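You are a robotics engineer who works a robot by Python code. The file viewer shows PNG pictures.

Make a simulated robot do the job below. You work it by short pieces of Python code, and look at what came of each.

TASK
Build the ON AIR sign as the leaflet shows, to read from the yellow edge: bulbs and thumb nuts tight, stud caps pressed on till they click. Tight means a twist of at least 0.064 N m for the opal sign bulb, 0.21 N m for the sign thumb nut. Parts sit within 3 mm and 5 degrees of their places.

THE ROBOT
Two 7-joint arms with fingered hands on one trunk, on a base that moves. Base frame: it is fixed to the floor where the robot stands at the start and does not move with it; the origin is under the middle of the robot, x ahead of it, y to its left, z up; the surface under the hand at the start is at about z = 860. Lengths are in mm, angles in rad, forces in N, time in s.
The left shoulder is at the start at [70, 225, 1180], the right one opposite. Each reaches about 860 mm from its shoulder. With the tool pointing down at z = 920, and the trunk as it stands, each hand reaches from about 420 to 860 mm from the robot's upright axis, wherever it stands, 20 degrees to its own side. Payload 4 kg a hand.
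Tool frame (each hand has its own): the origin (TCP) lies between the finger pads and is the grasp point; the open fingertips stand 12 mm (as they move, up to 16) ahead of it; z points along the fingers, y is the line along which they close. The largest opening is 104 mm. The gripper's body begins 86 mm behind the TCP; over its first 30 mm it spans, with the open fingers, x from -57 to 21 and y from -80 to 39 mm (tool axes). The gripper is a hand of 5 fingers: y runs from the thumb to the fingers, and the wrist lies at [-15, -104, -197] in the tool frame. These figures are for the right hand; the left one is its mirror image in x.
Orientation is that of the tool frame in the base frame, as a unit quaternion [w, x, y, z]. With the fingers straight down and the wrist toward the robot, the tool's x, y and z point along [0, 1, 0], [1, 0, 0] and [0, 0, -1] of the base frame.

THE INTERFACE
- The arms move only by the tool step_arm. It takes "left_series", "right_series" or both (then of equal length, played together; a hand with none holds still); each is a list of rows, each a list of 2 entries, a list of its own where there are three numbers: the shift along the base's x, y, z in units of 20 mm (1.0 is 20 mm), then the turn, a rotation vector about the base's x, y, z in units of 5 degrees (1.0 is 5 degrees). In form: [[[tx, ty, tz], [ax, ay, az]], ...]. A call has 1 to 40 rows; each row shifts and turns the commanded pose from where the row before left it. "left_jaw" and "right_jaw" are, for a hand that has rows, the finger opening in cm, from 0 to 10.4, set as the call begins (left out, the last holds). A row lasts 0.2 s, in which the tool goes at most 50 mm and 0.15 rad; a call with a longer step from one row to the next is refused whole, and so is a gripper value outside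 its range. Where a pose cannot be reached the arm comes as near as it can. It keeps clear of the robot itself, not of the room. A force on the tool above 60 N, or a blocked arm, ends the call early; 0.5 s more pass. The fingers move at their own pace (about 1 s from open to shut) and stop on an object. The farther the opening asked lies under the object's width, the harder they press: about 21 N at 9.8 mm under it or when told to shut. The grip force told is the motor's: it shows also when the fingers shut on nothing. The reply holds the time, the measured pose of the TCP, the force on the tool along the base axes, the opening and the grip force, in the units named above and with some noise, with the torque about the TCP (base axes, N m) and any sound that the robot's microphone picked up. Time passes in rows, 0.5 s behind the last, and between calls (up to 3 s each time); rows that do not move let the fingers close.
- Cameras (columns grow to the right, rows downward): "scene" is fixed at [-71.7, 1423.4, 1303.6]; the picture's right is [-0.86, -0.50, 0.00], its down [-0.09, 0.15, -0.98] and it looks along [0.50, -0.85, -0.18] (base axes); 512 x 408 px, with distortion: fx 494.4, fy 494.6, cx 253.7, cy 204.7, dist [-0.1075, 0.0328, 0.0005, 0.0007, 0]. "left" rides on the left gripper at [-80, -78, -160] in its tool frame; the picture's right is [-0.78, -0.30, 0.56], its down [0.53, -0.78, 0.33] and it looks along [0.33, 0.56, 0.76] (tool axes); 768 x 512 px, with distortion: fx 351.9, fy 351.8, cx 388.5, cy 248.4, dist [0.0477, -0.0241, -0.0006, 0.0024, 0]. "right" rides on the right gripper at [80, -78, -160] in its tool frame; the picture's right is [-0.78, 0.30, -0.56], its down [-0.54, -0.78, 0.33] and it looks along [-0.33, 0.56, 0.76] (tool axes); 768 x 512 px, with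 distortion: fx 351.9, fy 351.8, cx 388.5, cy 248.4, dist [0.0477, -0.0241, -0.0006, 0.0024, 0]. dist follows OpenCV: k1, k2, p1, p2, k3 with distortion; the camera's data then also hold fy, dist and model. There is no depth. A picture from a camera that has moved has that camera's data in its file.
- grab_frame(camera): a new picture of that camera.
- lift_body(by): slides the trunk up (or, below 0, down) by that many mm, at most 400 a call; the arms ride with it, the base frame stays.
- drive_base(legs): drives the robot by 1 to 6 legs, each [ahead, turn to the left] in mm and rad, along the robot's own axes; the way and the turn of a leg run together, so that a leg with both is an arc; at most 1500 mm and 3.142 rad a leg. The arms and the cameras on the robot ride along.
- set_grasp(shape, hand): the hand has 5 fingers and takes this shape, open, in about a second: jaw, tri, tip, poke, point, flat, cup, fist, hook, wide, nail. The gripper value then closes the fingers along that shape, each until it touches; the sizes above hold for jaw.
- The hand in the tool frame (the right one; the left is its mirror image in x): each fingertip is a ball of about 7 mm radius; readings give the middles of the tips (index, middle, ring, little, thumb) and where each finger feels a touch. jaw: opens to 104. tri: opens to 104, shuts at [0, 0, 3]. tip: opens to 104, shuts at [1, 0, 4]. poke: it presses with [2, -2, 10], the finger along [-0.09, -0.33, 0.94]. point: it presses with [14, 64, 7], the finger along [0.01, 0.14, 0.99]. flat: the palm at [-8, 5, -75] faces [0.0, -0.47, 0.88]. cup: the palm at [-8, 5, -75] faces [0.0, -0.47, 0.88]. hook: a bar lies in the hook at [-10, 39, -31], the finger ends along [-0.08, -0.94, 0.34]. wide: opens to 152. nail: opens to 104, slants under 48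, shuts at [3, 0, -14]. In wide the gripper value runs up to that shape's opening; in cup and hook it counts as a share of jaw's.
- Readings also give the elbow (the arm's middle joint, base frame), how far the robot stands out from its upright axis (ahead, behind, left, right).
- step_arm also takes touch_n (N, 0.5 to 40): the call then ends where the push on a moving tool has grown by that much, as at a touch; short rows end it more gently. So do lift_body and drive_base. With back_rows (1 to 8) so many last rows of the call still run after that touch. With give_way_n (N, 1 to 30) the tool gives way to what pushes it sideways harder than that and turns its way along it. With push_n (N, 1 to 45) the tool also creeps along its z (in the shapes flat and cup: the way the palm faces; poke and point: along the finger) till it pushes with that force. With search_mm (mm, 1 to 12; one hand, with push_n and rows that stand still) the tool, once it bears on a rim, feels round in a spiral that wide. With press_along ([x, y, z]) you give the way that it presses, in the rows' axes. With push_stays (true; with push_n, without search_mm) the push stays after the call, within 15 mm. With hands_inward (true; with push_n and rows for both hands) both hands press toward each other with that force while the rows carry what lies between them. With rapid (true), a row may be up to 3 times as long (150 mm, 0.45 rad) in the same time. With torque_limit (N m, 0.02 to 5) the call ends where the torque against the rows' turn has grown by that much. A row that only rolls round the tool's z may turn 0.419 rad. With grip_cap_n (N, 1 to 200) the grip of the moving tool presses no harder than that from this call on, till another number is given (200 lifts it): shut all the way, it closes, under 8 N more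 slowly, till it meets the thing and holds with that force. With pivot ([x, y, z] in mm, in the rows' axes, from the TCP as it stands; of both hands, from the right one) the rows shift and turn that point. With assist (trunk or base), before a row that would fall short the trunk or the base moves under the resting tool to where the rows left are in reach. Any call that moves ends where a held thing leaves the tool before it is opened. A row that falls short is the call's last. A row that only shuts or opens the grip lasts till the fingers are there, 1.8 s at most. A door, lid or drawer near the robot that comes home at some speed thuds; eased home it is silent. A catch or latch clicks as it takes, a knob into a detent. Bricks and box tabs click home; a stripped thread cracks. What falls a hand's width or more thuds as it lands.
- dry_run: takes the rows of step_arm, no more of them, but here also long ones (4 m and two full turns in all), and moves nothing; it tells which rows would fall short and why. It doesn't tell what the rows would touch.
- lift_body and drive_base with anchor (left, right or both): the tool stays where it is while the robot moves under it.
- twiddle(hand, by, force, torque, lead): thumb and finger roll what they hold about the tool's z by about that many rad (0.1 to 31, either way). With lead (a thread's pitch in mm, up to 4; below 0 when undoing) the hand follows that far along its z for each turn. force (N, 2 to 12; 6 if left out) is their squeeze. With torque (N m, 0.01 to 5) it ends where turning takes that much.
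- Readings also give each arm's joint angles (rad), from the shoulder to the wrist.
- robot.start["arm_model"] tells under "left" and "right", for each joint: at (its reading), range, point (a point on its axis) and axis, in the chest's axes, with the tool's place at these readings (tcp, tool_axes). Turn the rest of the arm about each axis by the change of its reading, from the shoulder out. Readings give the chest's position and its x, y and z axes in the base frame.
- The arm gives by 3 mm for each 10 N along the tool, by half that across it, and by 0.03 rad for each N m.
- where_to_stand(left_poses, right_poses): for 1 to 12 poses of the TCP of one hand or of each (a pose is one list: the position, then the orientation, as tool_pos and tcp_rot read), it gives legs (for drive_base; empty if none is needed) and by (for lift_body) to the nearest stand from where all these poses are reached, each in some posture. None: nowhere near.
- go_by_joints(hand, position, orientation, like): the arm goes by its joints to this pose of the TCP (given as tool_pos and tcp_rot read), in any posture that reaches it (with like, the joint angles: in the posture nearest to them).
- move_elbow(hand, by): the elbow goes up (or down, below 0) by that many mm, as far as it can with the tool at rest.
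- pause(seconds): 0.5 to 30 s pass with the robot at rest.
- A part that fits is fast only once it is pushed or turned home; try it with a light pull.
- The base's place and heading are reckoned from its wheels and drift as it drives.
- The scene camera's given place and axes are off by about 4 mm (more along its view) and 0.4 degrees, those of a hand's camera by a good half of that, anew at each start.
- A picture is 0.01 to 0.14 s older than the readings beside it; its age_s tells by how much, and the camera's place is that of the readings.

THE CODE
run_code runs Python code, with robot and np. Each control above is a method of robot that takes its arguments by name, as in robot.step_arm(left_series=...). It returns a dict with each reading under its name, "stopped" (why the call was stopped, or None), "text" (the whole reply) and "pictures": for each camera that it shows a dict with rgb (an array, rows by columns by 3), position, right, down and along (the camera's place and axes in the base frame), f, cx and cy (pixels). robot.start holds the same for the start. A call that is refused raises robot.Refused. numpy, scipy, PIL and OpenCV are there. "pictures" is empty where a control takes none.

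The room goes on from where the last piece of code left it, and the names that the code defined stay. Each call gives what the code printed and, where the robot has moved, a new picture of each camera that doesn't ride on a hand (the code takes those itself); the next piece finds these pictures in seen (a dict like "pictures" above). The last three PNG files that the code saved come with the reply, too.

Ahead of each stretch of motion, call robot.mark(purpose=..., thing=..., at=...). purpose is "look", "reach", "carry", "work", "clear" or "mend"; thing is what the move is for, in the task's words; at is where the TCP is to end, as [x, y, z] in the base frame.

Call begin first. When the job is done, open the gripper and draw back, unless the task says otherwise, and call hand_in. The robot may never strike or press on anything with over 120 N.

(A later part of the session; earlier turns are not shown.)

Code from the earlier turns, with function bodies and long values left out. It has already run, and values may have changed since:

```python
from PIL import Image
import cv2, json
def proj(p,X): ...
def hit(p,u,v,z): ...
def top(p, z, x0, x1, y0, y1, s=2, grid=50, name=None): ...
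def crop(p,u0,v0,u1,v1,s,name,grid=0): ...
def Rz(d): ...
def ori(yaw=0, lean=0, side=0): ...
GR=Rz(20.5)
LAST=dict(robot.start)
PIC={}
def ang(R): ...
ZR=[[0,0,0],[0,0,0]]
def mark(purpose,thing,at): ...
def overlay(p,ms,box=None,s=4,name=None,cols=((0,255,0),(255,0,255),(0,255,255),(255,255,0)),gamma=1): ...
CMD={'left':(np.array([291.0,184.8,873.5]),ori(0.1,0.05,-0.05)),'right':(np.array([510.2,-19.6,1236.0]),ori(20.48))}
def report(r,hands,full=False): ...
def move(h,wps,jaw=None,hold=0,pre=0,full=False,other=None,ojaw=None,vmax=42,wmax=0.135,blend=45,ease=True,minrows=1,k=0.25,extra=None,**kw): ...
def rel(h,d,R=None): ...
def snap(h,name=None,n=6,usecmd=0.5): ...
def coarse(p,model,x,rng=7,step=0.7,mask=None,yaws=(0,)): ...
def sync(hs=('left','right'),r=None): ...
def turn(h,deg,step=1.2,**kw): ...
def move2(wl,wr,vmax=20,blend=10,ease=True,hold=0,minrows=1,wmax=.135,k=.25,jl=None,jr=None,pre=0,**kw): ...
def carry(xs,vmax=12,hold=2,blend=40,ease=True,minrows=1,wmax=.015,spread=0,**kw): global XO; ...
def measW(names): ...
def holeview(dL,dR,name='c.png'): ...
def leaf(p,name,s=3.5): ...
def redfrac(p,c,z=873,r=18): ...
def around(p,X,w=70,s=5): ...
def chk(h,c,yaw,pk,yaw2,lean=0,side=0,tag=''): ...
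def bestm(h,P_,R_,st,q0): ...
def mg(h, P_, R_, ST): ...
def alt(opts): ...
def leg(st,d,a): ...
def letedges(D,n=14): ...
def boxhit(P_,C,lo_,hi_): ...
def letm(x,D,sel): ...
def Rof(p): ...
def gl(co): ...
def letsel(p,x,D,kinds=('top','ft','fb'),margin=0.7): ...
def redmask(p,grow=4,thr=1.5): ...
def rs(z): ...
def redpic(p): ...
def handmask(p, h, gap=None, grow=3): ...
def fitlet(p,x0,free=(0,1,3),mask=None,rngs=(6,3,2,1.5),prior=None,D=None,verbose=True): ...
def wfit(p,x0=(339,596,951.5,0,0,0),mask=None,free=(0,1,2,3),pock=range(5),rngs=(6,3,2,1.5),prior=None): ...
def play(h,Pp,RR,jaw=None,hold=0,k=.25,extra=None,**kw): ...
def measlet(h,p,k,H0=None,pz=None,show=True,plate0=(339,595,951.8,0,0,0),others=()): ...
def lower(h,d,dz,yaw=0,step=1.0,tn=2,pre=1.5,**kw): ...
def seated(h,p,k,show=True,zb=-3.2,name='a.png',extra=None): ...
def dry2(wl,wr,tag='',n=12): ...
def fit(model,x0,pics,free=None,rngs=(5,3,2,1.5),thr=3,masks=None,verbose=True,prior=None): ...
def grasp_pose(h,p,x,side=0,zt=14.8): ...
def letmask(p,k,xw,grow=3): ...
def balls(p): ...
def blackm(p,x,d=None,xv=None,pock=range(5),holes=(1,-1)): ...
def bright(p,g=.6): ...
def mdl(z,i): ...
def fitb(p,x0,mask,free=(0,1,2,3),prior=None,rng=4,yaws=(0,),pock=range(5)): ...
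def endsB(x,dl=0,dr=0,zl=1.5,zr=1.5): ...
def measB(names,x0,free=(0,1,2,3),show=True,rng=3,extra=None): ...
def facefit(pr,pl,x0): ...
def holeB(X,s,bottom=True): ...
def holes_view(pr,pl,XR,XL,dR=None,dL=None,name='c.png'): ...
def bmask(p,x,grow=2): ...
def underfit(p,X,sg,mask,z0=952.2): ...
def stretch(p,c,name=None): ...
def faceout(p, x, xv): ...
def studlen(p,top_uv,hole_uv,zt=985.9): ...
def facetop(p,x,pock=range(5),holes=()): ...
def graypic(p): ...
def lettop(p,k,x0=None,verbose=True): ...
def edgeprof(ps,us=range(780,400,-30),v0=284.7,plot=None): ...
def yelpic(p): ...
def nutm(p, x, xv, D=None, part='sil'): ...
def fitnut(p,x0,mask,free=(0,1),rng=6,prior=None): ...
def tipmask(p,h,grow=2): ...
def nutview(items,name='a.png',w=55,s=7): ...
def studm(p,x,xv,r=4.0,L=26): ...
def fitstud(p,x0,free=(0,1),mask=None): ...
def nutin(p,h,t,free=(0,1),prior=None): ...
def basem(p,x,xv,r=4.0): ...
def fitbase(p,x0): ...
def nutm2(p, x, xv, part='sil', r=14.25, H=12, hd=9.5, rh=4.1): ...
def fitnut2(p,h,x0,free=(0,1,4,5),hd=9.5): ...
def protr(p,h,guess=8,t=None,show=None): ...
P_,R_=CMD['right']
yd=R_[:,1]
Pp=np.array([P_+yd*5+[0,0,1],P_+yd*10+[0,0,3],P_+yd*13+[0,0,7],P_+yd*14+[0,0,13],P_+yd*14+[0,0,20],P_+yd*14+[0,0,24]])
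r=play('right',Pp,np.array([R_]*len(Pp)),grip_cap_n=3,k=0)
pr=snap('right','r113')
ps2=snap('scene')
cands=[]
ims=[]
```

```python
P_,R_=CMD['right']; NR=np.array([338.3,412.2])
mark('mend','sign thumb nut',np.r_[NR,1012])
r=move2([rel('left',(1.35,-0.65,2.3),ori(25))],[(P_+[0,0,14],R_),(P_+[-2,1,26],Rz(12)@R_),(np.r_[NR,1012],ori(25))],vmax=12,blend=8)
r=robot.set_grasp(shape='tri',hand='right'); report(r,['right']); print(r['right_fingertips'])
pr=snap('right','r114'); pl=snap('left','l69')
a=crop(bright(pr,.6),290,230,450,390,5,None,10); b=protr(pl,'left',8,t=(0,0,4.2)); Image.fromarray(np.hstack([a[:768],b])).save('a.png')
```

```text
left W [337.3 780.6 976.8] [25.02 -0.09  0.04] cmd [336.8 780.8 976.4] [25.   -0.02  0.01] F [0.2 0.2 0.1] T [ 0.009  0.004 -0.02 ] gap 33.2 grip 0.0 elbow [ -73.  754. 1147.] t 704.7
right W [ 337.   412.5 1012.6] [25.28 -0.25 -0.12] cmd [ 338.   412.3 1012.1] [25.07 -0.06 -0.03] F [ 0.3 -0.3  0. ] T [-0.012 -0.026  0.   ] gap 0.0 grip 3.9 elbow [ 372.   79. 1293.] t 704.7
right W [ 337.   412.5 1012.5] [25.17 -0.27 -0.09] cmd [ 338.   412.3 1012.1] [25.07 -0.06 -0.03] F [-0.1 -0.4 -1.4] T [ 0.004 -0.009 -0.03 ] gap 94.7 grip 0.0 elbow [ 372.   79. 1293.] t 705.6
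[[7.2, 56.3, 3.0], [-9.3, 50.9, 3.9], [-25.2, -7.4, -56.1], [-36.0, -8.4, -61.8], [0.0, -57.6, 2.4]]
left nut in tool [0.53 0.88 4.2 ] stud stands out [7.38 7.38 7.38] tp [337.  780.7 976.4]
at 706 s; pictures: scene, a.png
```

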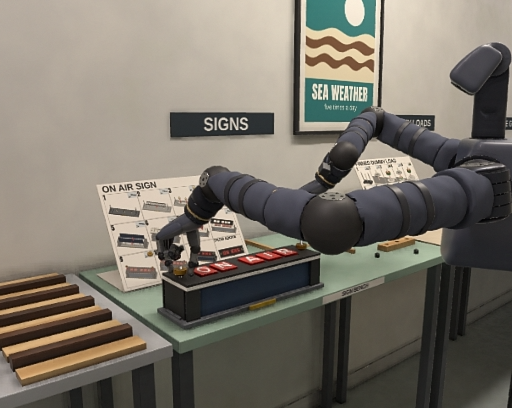

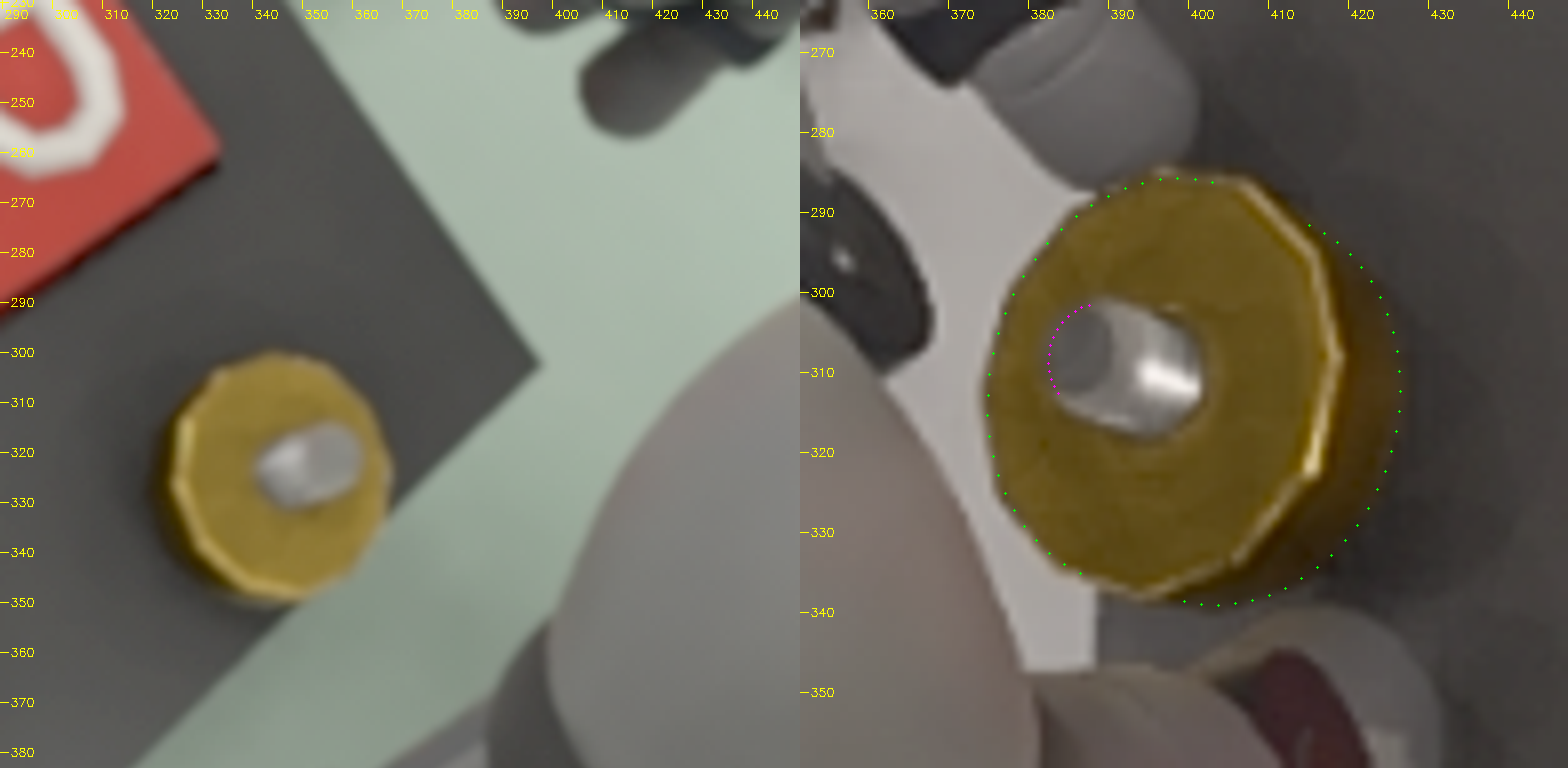

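```python
def nutxy(p,h,ztop,x0=None,mask=None):
    q=yelpic(p); x0=np.r_[x0[:2],ztop-5,0,0,0]
    s_,x0,f_=coarse(q,lambda x:nutm2(q,x,x0,hd=11.5,r=14.7),x0,rng=5,step=1,mask=mask)
    x=fit(lambda x,i:nutm2(q,x,x0,hd=11.5,r=14.7),x0,[q],free=(0,1),masks=[mask],rngs=(3,2,1.5),thr=4,verbose=False)
    print(h,'nut',np.round(x[:3],2),'in tool',np.round(p['tR'].T@(x[:3]-p['tp']),2),'tp',np.round(p['tp'],1))
    u,v=proj(p,x[:3])[0].astype(int)
    return x,overlay(bright(p,.6),[nutm2(p,x,x,hd=11.5,r=14.7)],[u-64,v-64,u+64,v+64],6)
x,im=nutxy(pr,'right',972.5,NR)
tgt=CMD['right'][0]+(x[:3]-pr['tp'])*[1,1,0]+ori(25)@np.array([0.3,0.5,0]); tgt[2]=972.8; print(tgt)
mark('reach','sign thumb nut',tgt)
r=move('right',[(tgt+[0,0,22],ori(25)),(tgt,ori(25))],jaw=38,vmax=7,blend=5,touch_n=3); print(r['right_fingertips'])
pr=snap('right','r115'); x,im=nutxy(pr,'right',972.5,x,tipmask(pr,'right',1)); Image.fromarray(im).save('a.png')
```

```text
right nut [337.68 412.51 967.5 ] in tool [-0.24  0.8  44.95] tp [ 337.   412.5 1012.5]
[338.94245285 412.73103072 972.8       ]
right W [338.8 412.2 973.1] [25.23 -0.17 -0.06] cmd [339.  412.5 972.8] [25.06 -0.04 -0.02] F [1.2 0.2 0.4] T [-0.014 -0.048  0.   ] gap 37.6 grip 0.1 elbow [ 378.   86. 1269.] t 708.1
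[[9.0, 25.9, 4.0], [-8.6, 27.1, 4.4], [-25.2, -7.4, -56.1], [-36.0, -8.4, -61.8], [-0.1, -26.1, 2.9]]
right nut [337.79 412.6  967.5 ] in tool [ 0.79 -0.72  5.56] tp [338.8 412.2 973.1]
at 708 s; pictures: scene, a.png
```

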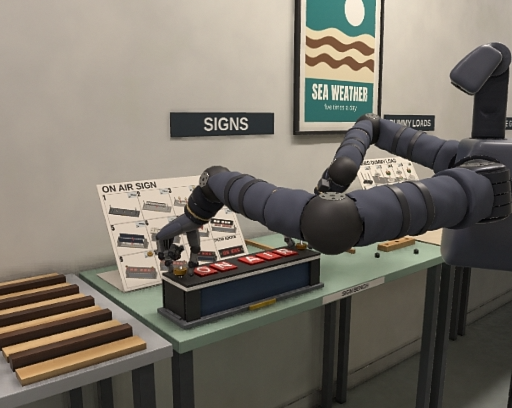

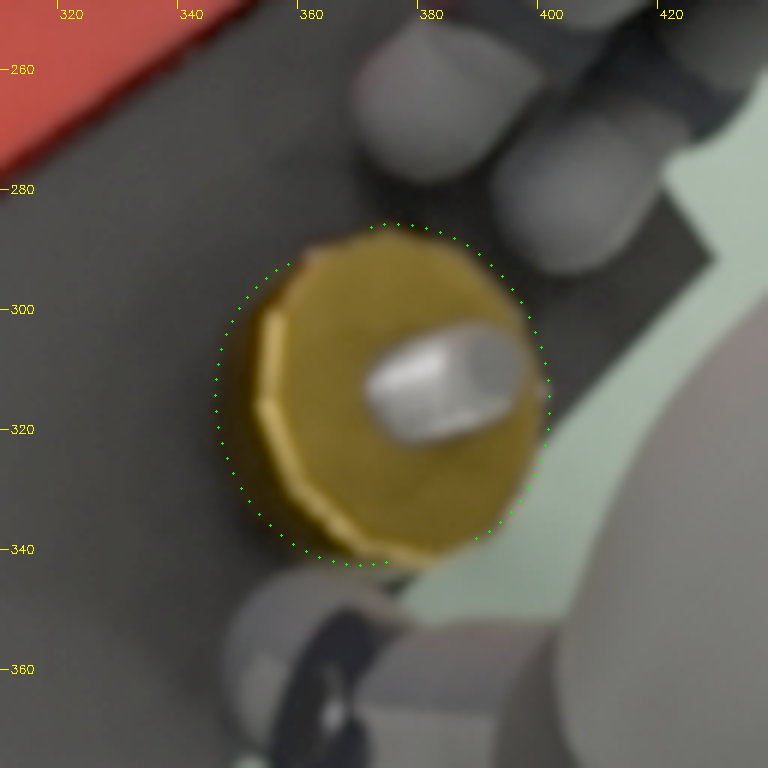

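```python
mark('work','sign thumb nut',CMD['right'][0])
d=CMD['right'][1]@np.array([0.9,-1.8,1.0])
r=move('right',[rel('right',d)],jaw=0,grip_cap_n=12,hold=5,k=0)
def tst(r,h):
    R_=CMD[h][1]; F=GR@np.array(r.get(h+'_mean force',r.get(h+'_mean_force',r[h+'_contact_force']))); print('  F tool',np.round(R_.T@F,1),'tips',[r[h+'_fingertips'][i] for i in (0,1,4)])
tst(r,'right')
pr=snap('right','r116',n=2); x,im=nutxy(pr,'right',972.5,x,tipmask(pr,'right',1)); Image.fromarray(im).save('a.png')
```

```text
right_touch: [[6.6, 12.3, 3.9], [-6.7, 11.8, 4.8], -, -, [-0.1, -15.2, 3.6]]
right W [337.4 413.1 971.1] [25.13 -0.15 -0.08] cmd [337.  412.5 971.8] [25.06 -0.04 -0.02] F [ 0.4 -0.3  0.1] T [-0.02   0.025  0.01 ] gap 23.4 grip 9.8 elbow [ 375.   92. 1269.] t 709.8
  F tool [ 0.1  0.4 -0.3] tips [[8.9, 15.9, 3.6], [-9.4, 16.2, 4.5], [0.2, -21.7, 3.3]]
right nut [337.2  412.23 967.5 ] in tool [-0.69 -0.57  3.61] tp [337.4 413.1 971.1]
at 710 s; pictures: scene, a.png
```

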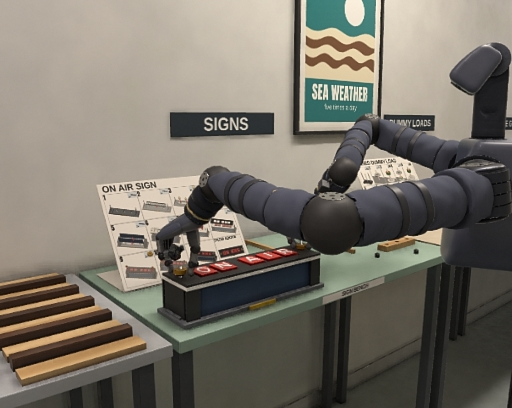

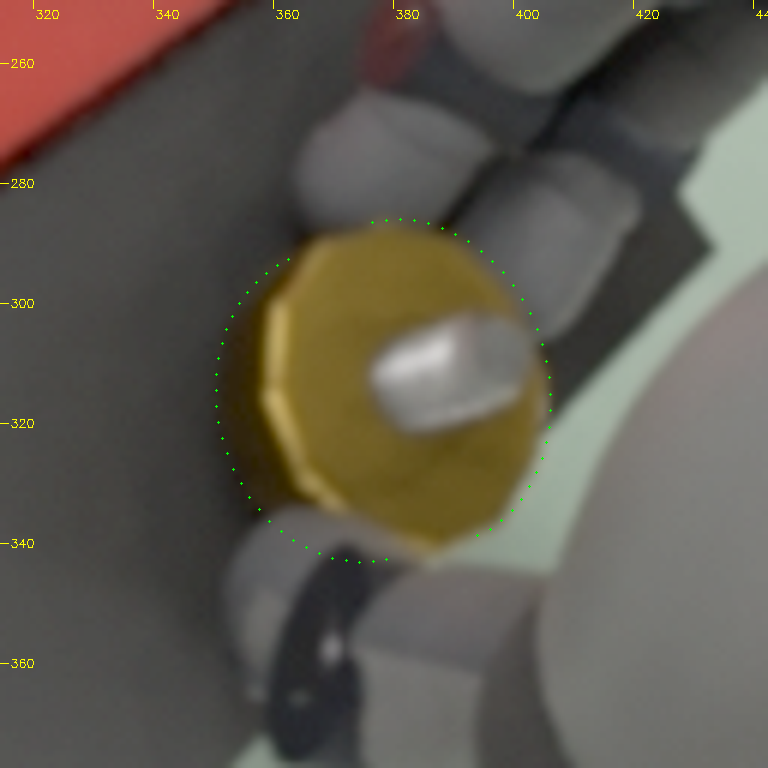

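```python
def nutang(p,h,ztop,x):
    # orientation (mod 30 deg) of the 12-sided top face, from its bright near rim and its far outline
    c=np.array(x[:2]); b=p['rgb'].astype(float); g=b[...,0]+b[...,1]-1.0*b[...,2]
    from scipy.ndimage import map_coordinates
    C=p['position'][:2]-c; a0=np.arctan2(C[1],C[0]); th=a0+np.radians(np.arange(-75,76,1.)); rr=np.arange(11,17.5,.1); out=[]
    for t in th:
        uv=proj(p,np.c_[c[0]+rr*np.cos(t),c[1]+rr*np.sin(t),np.full(len(rr),ztop)]); v=map_coordinates(g,[uv[:,1],uv[:,0]],order=3)
        w=np.clip(v-np.percentile(v,60),0,None)**2; out.append((rr*w).sum()/(w.sum()+1e-9))
    out=np.array(out); A=np.c_[np.ones(len(th)),np.cos(th),np.sin(th),np.cos(12*th),np.sin(12*th)]; k=np.linalg.lstsq(A,out,rcond=None)[0]
    return round(np.degrees(np.arctan2(k[4],k[3]))/12%30,1),round(np.hypot(k[3],k[4]),2)
print('angle before',nutang(pr,'right',972.5,x))
r=turn('right',24,step=2.4,torque_limit=0.28,k=0); tst(r,'right')
pr=snap('right','r117',n=2); x,im=nutxy(pr,'right',972.5,x,tipmask(pr,'right',1)); Image.fromarray(im).save('a.png'); print('angle',nutang(pr,'right',972.5,x))
```

```text
angle before (np.float64(9.3), np.float64(0.24))
   right_touch: [[5.9, 11.4, 3.3], [-6.8, 12.6, 2.1], -, -, [-1.1, -15.7, 2.0]]
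right W [337.9 412.7 971.4] [1.57 0.05 0.16] cmd [337.  412.5 971.8] [ 1.06 -0.04 -0.02] F [0.8 0.8 0. ] T [0.019 0.007 0.2  ] gap 23.2 grip 11.8 elbow [ 368.  131. 1266.] t 712.7
  F tool [ 0.8  0.8 -0. ] tips [[7.6, 16.1, 3.1], [-9.5, 15.9, 3.1], [-1.9, -20.6, 3.3]]
right nut [337.26 412.   967.5 ] in tool [-0.69 -0.67  3.94] tp [337.9 412.7 971.4]
angle (np.float64(24.8), np.float64(0.27))
at 713 s; pictures: scene, a.png
```

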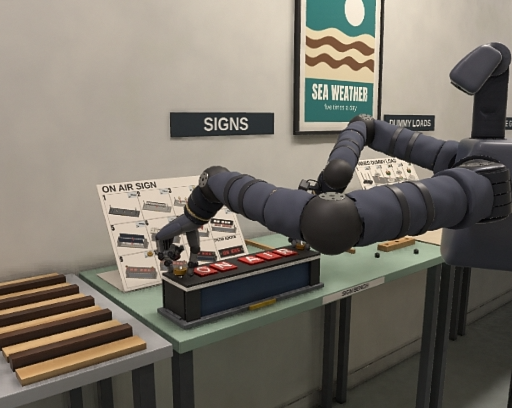

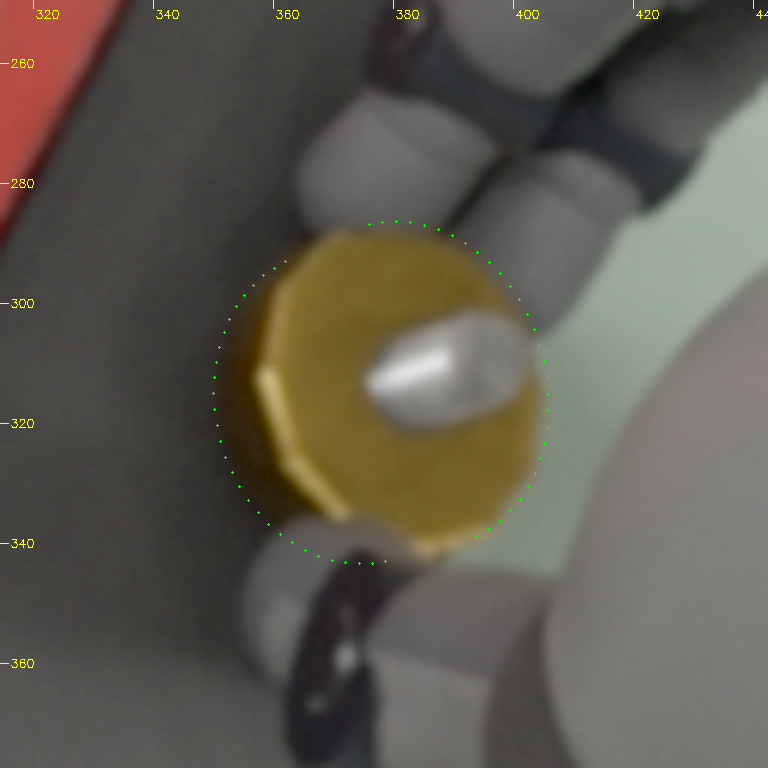

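```python
def topnut(nm,x,z=972.5,s=14):
    p=PIC[nm]; im=top(bright(p,.55),z,x[0]-18,x[0]+18,x[1]-18,x[1]+18,s=s,grid=0).copy()[:36*s,:36*s]; im=np.ascontiguousarray(im)
    for a in range(0,360,10):
        t=np.radians(a); L=16.3 if a%30 else 15.6
        cv2.line(im,(int((18-L*np.sin(t))*s),int((18-L*np.cos(t))*s)),(int((18-17.3*np.sin(t))*s),int((18-17.3*np.cos(t))*s)),(0,255,255) if a%30 else (255,0,255),1)
    cv2.putText(im,nm,(5,20),0,.7,(255,255,0),2); return im
ims=[]
for nm in ('r109','r113','r114','r115','r116','r117'):
    p=PIC[nm]; x_,_=nutxy(p,'right',972.5,hit(p,{'r109':382,'r113':364,'r114':346,'r115':378,'r116':382,'r117':381}[nm],{'r109':309,'r113':341,'r114':324,'r115':314,'r116':313,'r117':313}[nm],972.5),tipmask(p,'right',1) if nm!='r114' else None)
    print(nm,nutang(p,'right',972.5,x_)); ims.append(topnut(nm,x_))
Image.fromarray(np.vstack([np.hstack(ims[:3]),np.hstack(ims[3:])])).save('a.png')
```

```text
right nut [339.33 410.8  967.5 ] in tool [0.3  1.12 2.9 ] tp [338.3 410.2 970.4]
r109 (np.float64(3.7), np.float64(0.05))
right nut [336.66 411.06 967.5 ] in tool [ -2.27 -14.54  14.95] tp [350.  404.6 982.4]
r113 (np.float64(3.3), np.float64(0.17))
right nut [337.67 412.52 967.5 ] in tool [-0.23  0.8  44.95] tp [ 337.   412.5 1012.5]
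r114 (np.float64(2.2), np.float64(0.12))
right nut [337.79 412.6  967.5 ] in tool [ 0.79 -0.72  5.56] tp [338.8 412.2 973.1]
r115 (np.float64(4.2), np.float64(0.03))
right nut [337.2  412.22 967.5 ] in tool [-0.7  -0.57  3.61] tp [337.4 413.1 971.1]
r116 (np.float64(9.3), np.float64(0.24))
right nut [337.27 412.   967.5 ] in tool [-0.69 -0.66  3.94] tp [337.9 412.7 971.4]
r117 (np.float64(24.8), np.float64(0.27))
at 713 s; pictures: a.png
```

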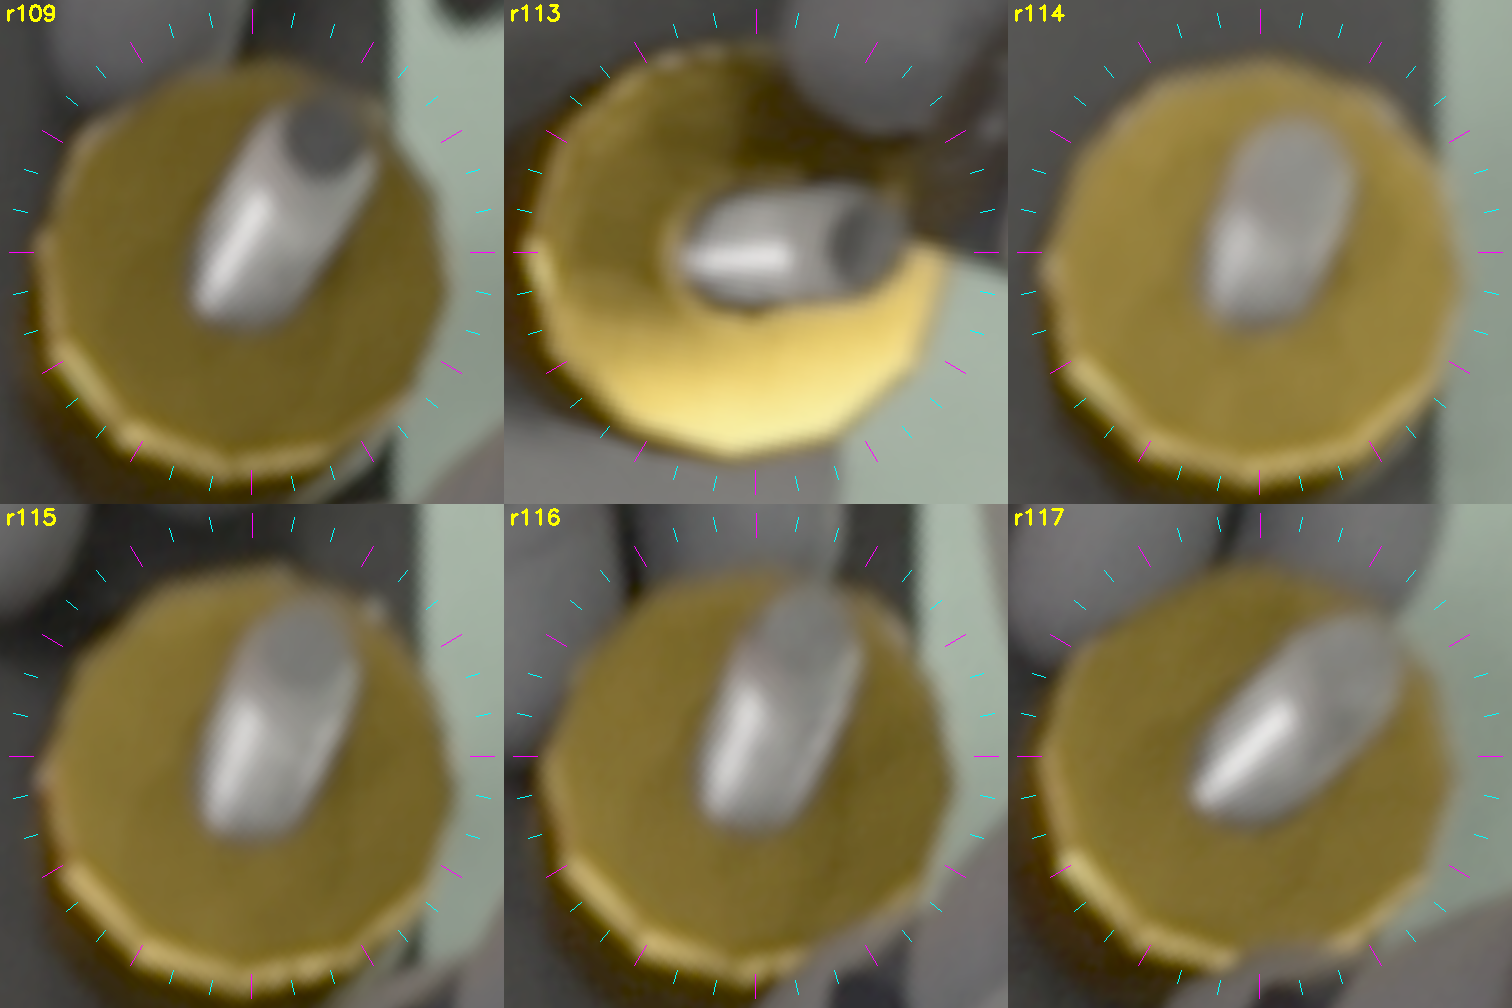

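```python
r=robot.step_arm(right_series=[ZR]*3,right_jaw=0,grip_cap_n=17); report(r,['right']); tst(r,'right')
if abs((CMD['right'][1].T@(GR@np.array(r['right_contact_force'])))[0])<3.5:
    r=turn('right',12,step=2.4,torque_limit=0.3,k=0); tst(r,'right')
pr=snap('right','r118',n=2); x,im=nutxy(pr,'right',972.5,x,tipmask(pr,'right',1))
x7,_=nutxy(PIC['r117'],'right',972.5,x,tipmask(PIC['r117'],'right',1))
Image.fromarray(np.hstack([topnut('r117',x7),topnut('r118',x)])).save('a.png')
```

```text
right_touch: [[8.0, 12.4, 4.3], [-6.0, 11.9, 2.8], -, -, [-0.4, -16.3, 3.2]]
right W [337.4 411.6 972.3] [1.38 0.03 0.19] cmd [337.  412.5 971.8] [ 1.06 -0.04 -0.02] F [ 1.1 -2.7  1. ] T [ 0.029 -0.021  0.15 ] gap 20.8 grip 16.6 elbow [ 368.  131. 1266.] t 713.6
  F tool [-0.1  1.  -1. ] tips [[10.8, 15.5, 4.1], [-9.5, 15.9, 3.1], [-0.8, -20.4, 2.7]]
   right_touch: [[7.1, 11.0, 3.4], [-8.2, 13.3, 4.3], -, -, [4.8, -12.4, 1.9]]
right W [338.2 414.8 972.3] [-10.41  -0.01   0.41] cmd [337.  412.5 971.8] [-10.94  -0.04  -0.02] F [2.  3.1 0.3] T [-0.002 -0.022  0.14 ] gap 20.4 grip 16.9 elbow [ 363.  153. 1263.] t 715.1
  F tool [ 3.4  1.4 -0.3] tips [[9.1, 14.9, 3.0], [-9.9, 16.9, 3.8], [8.4, -18.2, 2.8]]
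right nut [337.76 412.21 967.5 ] in tool [-2.67  0.02  4.79] tp [338.2 414.8 972.3]
right nut [337.26 412.   967.5 ] in tool [-0.69 -0.67  3.94] tp [337.9 412.7 971.4]
at 715 s; pictures: scene, a.png
```

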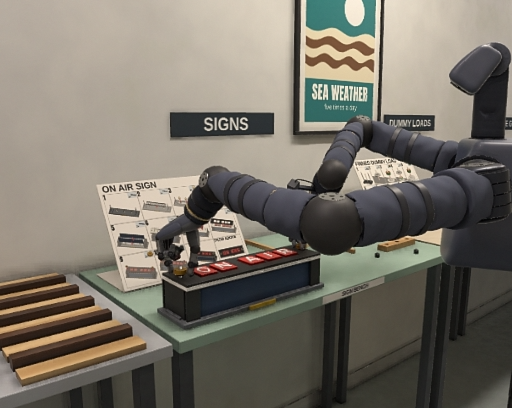

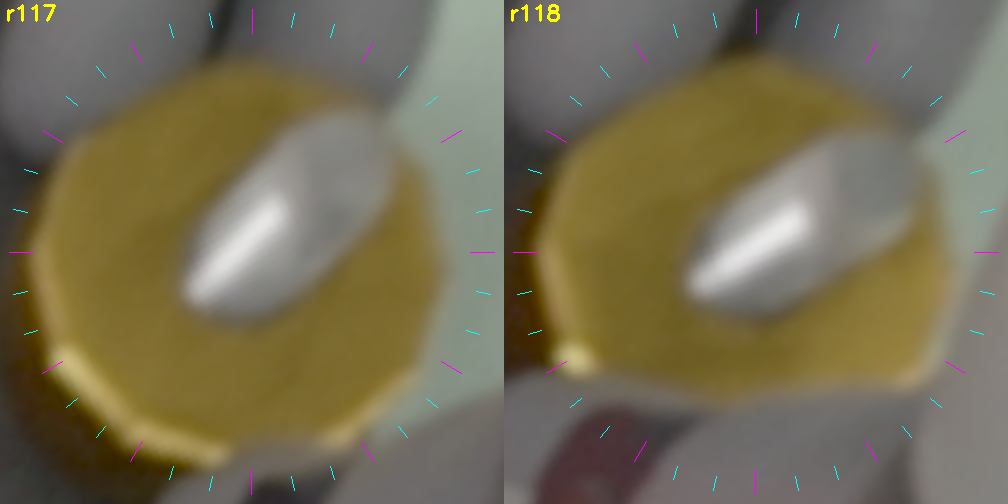

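```python
r=robot.step_arm(right_series=[ZR]*3,right_jaw=3.6); report(r,['right']); tst(r,'right')
pr=snap('right','r119',n=4); x,im=nutxy(pr,'right',972.5,x,tipmask(pr,'right',1))
Image.fromarray(np.hstack([topnut('r117',x7),topnut('r119',x),im[:504,:504] if False else cv2.resize(im,(504,504))])).save('a.png')
```

```text
right W [336.2 413.8 972.3] [-10.62   0.08   0.29] cmd [337.  412.5 971.8] [-10.94  -0.04  -0.02] F [-0.6  0.8 -0.2] T [ 0.014 -0.037 -0.02 ] gap 35.0 grip 0.0 elbow [ 363.  153. 1263.] t 717.0
  F tool [1.3 0.6 0.3] tips [[9.0, 24.8, 4.6], [-8.5, 25.1, 4.4], [0.2, -25.3, 3.7]]
right nut [336.94 412.33 967.5 ] in tool [-1.36  1.    4.8 ] tp [336.2 413.8 972.3]
at 717 s; pictures: scene, a.png
```

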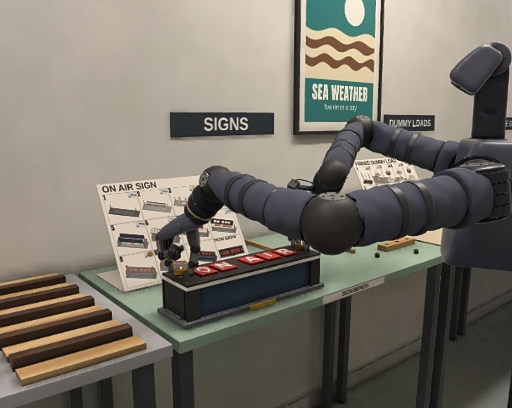

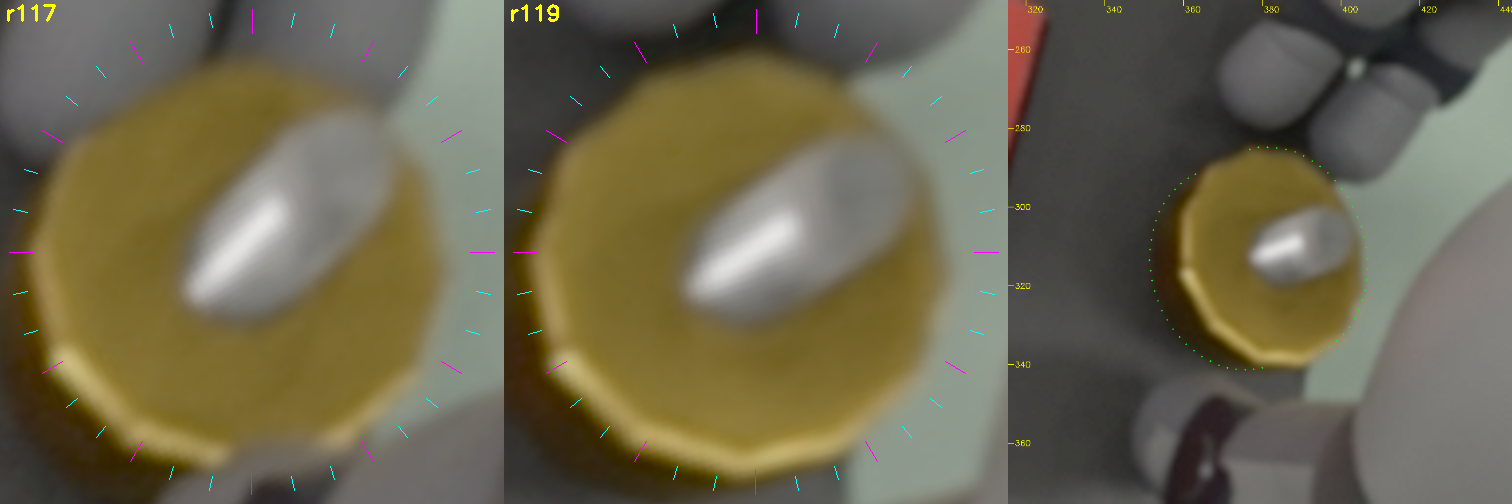

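```python
mark('work','sign thumb nut',CMD['left'][0]+[0,0,-4])
r=robot.twiddle(hand='left',by=17.5,lead=1.7,torque=0.26,force=10); report(r,['left']); sync(('left',),r=r); print(r['left_fingertips'],r['stopped'])
pl=snap('left','l70'); Image.fromarray(protr(pl,'left',12,t=(0,0,4.2))).save('a.png')
ps=snap('scene'); a=crop(ps,165,245,197,285,20,None); b=crop(ps,285,220,317,260,20,None); Image.fromarray(np.hstack([a,b])).save('c.png')
```

```text
fingers rolled: 17.471
   strokes: 30
left W [336.7 779.3 972. ] [25.09 -0.1   0.17] cmd [336.8 780.8 976.4] [25.   -0.02  0.01] F [ 0.5 -0.8 -1. ] T [0.019 0.007 0.02 ] gap 32.3 grip 0.1 elbow [ -73.  753. 1144.] t 778.2
[[-0.2, 24.2, 3.6], [8.5, -3.9, -50.6], [23.7, -7.5, -58.5], [36.0, -8.1, -65.2], [2.3, -24.9, 3.7]] None
left nut in tool [0.68 0.52 4.2 ] stud stands out [11.52 13.99 13.99] tp [336.7 779.3 972. ]
at 778 s; pictures: scene, a.png, c.png
```

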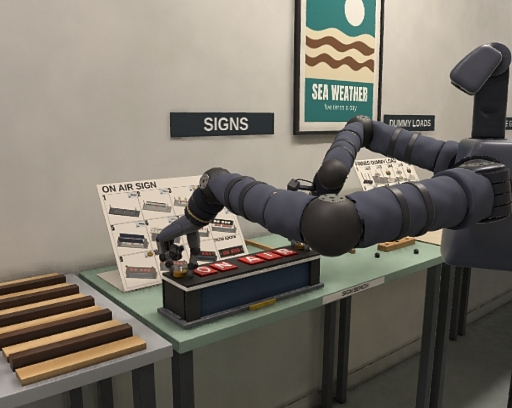

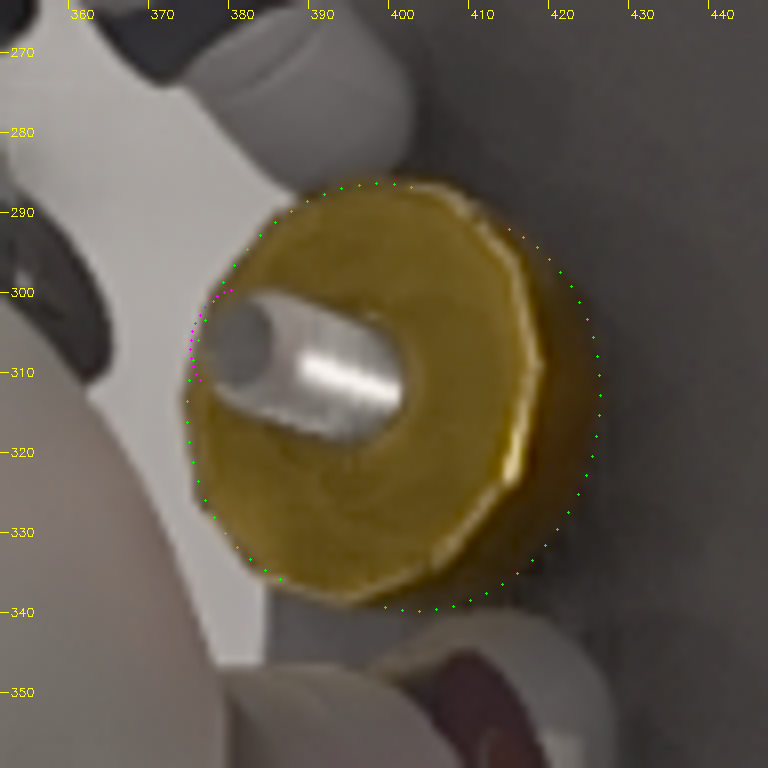

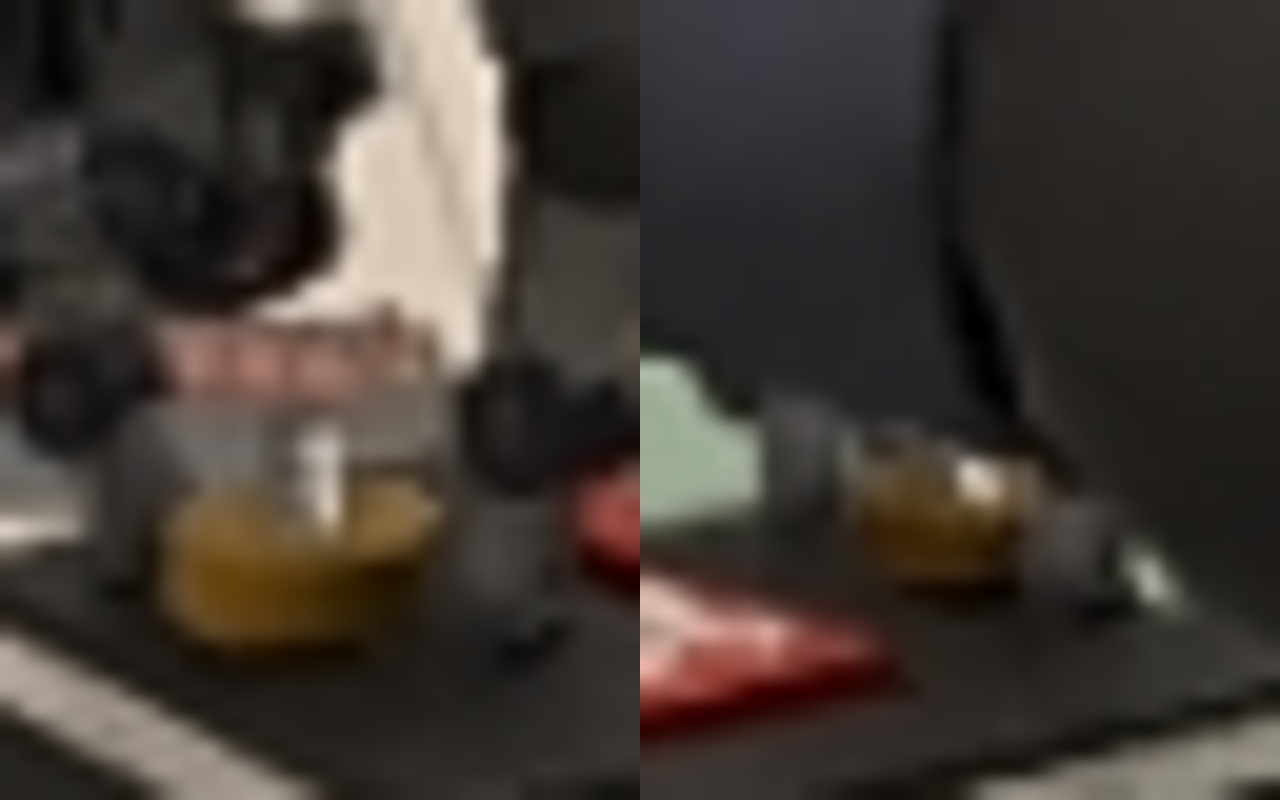

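```python
mark('work','sign thumb nut',CMD['left'][0])
r=robot.twiddle(hand='left',by=3.0,lead=0.1,torque=0.26,force=12); print(r['text']); LAST.update(r); sync(('left',),r=r)
pl=snap('left','l71'); Image.fromarray(np.hstack([protr(PIC['l70'],'left',11,t=(0,0,4.2)),protr(pl,'left',11,t=(0,0,4.2))])).save('a.png')
```

```text
clock: 813.0
left_tool_pos: [579.4, 614.5, 971.2]
left_tcp_rot: [0.006, 0.81, 0.587, 0.002]
left_contact_force: [0.2, -0.8, -0.1]
left_mean force: [0.23, 0.86, 0.05]
left_ft_torque: [0.01, 0.01, -0.02]
left_finger_gap: 56.1
left_gripper_force: 0.1
left_shape: tip
left_fingertips: [[0.5, 34.6, 4.2], [8.5, -3.8, -48.7], [24.6, -6.8, -55.0], [36.7, -9.4, -61.8], [-0.1, -36.3, 2.8]]
left_joint angles: [1.274, 0.922, -1.124, 1.414, 1.379, -1.089, -0.023]
left_elbow: [187.5, 729.4, 1117.4]
right_tool_pos: [459.6, 265.6, 972.2]
right_tcp_rot: [-0.001, 0.871, 0.491, 0.003]
right_contact_force: [0.3, 0.2, 0.1]
right_mean force: [0.05, -0.01, 0.02]
right_ft_torque: [0.01, 0.0, 0.03]
right_finger_gap: 35.0
right_gripper_force: 0.1
right_shape: tri
right_fingertips: [[9.0, 24.8, 4.6], [-8.5, 25.1, 4.4], [-24.5, -7.2, -54.9], [-36.3, -8.4, -62.4], [0.2, -25.3, 3.7]]
right_joint angles: [1.873, 0.183, -1.883, 1.873, -1.829, 1.691, -0.801]
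right_elbow: [394.6, 13.5, 1263.2]
trunk travel left (down, up): [-668.0, 272.0]
robot x, y, heading: [-26.3, 223.0, 0.138]
stands out: [703.0, 270.0, 551.0, 331.0]
chest position: [-23.5, 223.1, 1171.3]
chest axes: [[0.9905, 0.1373, -0.0002], [-0.1373, 0.9905, -0.0002], [0.0002, 0.0002, 1.0]]
fingers rolled: 3.002
strokes: 5
left nut in tool [0.68 0.52 4.2 ] stud stands out [11.52 11.52 13.99] tp [336.7 779.3 972. ]
left nut in tool [6.15 4.04 4.21] stud stands out [ 6.7  10.11 10.17] tp [324.2 780.8 971.4]
at 813 s; pictures: scene, a.png
```

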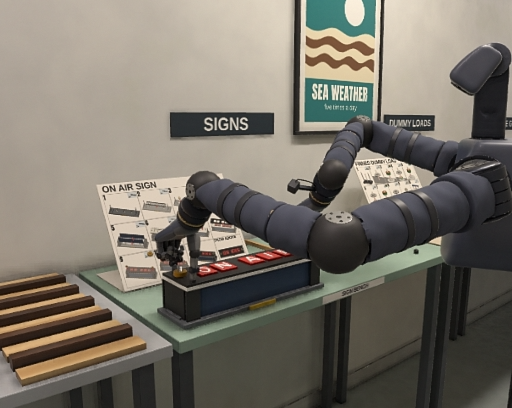

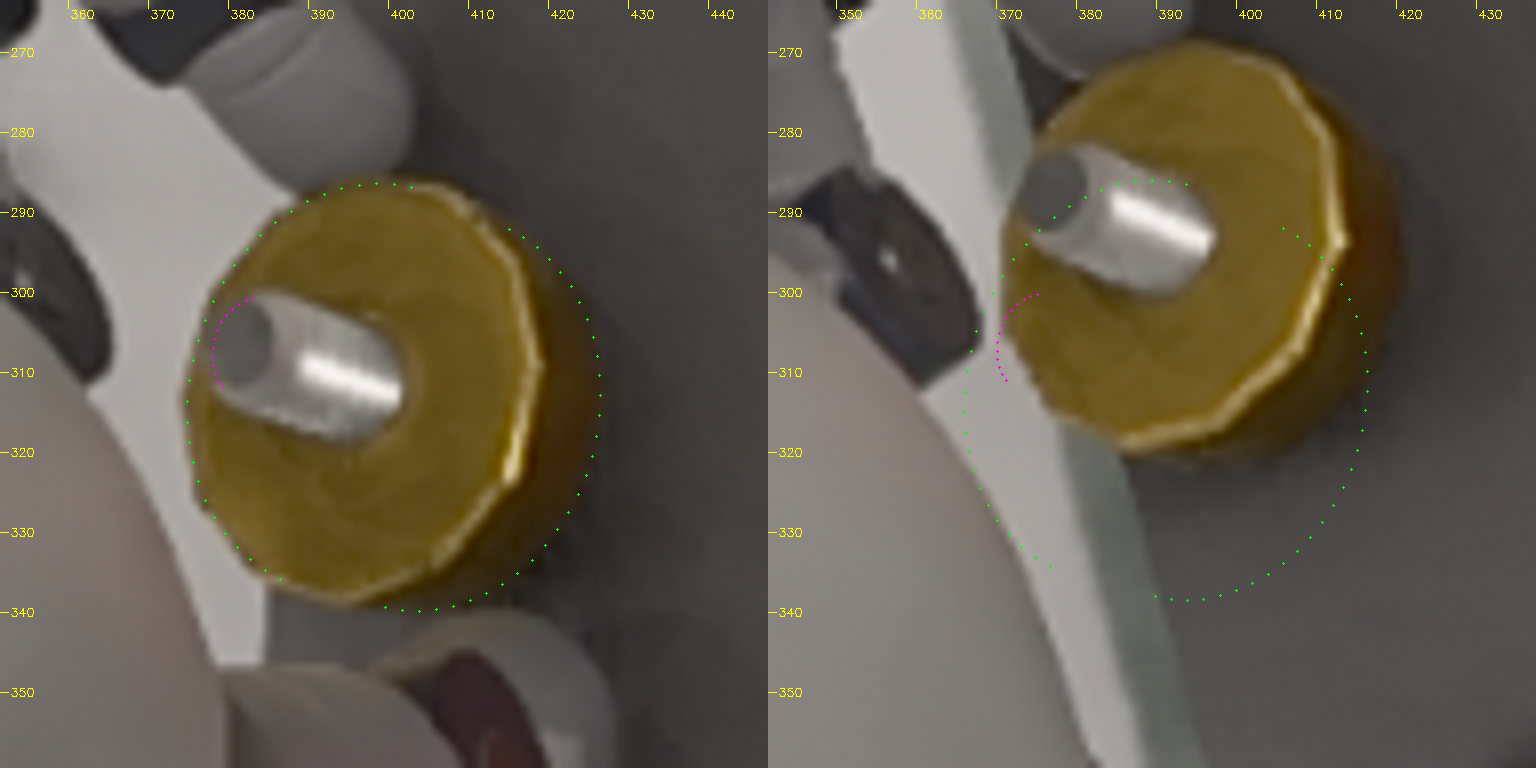

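```python
print(r.keys()); print(r['stopped'], CMD['left'][0], ang(CMD['left'][1]))
ps3=snap('scene'); crop(ps3,150,230,340,340,8,'c.png')
Image.fromarray(pl['rgb']).save('b.png')
xl0,_=nutxy(PIC['l70'],'left',972.0,(337,780),tipmask(PIC['l70'],'left',1)); xl,im=nutxy(pl,'left',972.0,hit(pl,391,294,972),tipmask(pl,'left',1))
Image.fromarray(np.hstack([topnut('l70',xl0,972),topnut('l71',xl,972),cv2.resize(im,(504,504))])).save('a.png')
```

```text
dict_keys(['stopped', 'text', 'clock', 'left_tool_pos', 'left_tcp_rot', 'left_contact_force', 'left_mean force', 'left_ft_torque', 'left_finger_gap', 'left_gripper_force', 'left_shape', 'left_fingertips', 'left_joint angles', 'left_elbow', 'right_tool_pos', 'right_tcp_rot', 'right_contact_force', 'right_mean force', 'right_ft_torque', 'right_finger_gap', 'right_gripper_force', 'right_shape', 'right_fingertips', 'right_joint angles', 'right_elbow', 'trunk travel left (down, up)', 'robot x, y, heading', 'stands out', 'chest position', 'chest axes', 'fingers rolled', 'strokes', 'pictures'])
None [324.86241494 780.94299798 971.32204806] [ 2.29  0.55 -0.3 ]
left nut [337.55 781.57 967.  ] in tool [1.65 1.76 4.99] tp [336.7 779.3 972. ]
left nut [336.85 781.84 967.  ] in tool [ 0.51 12.68  4.56] tp [324.2 780.8 971.4]
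at 813 s; pictures: c.png, b.png, a.png
```

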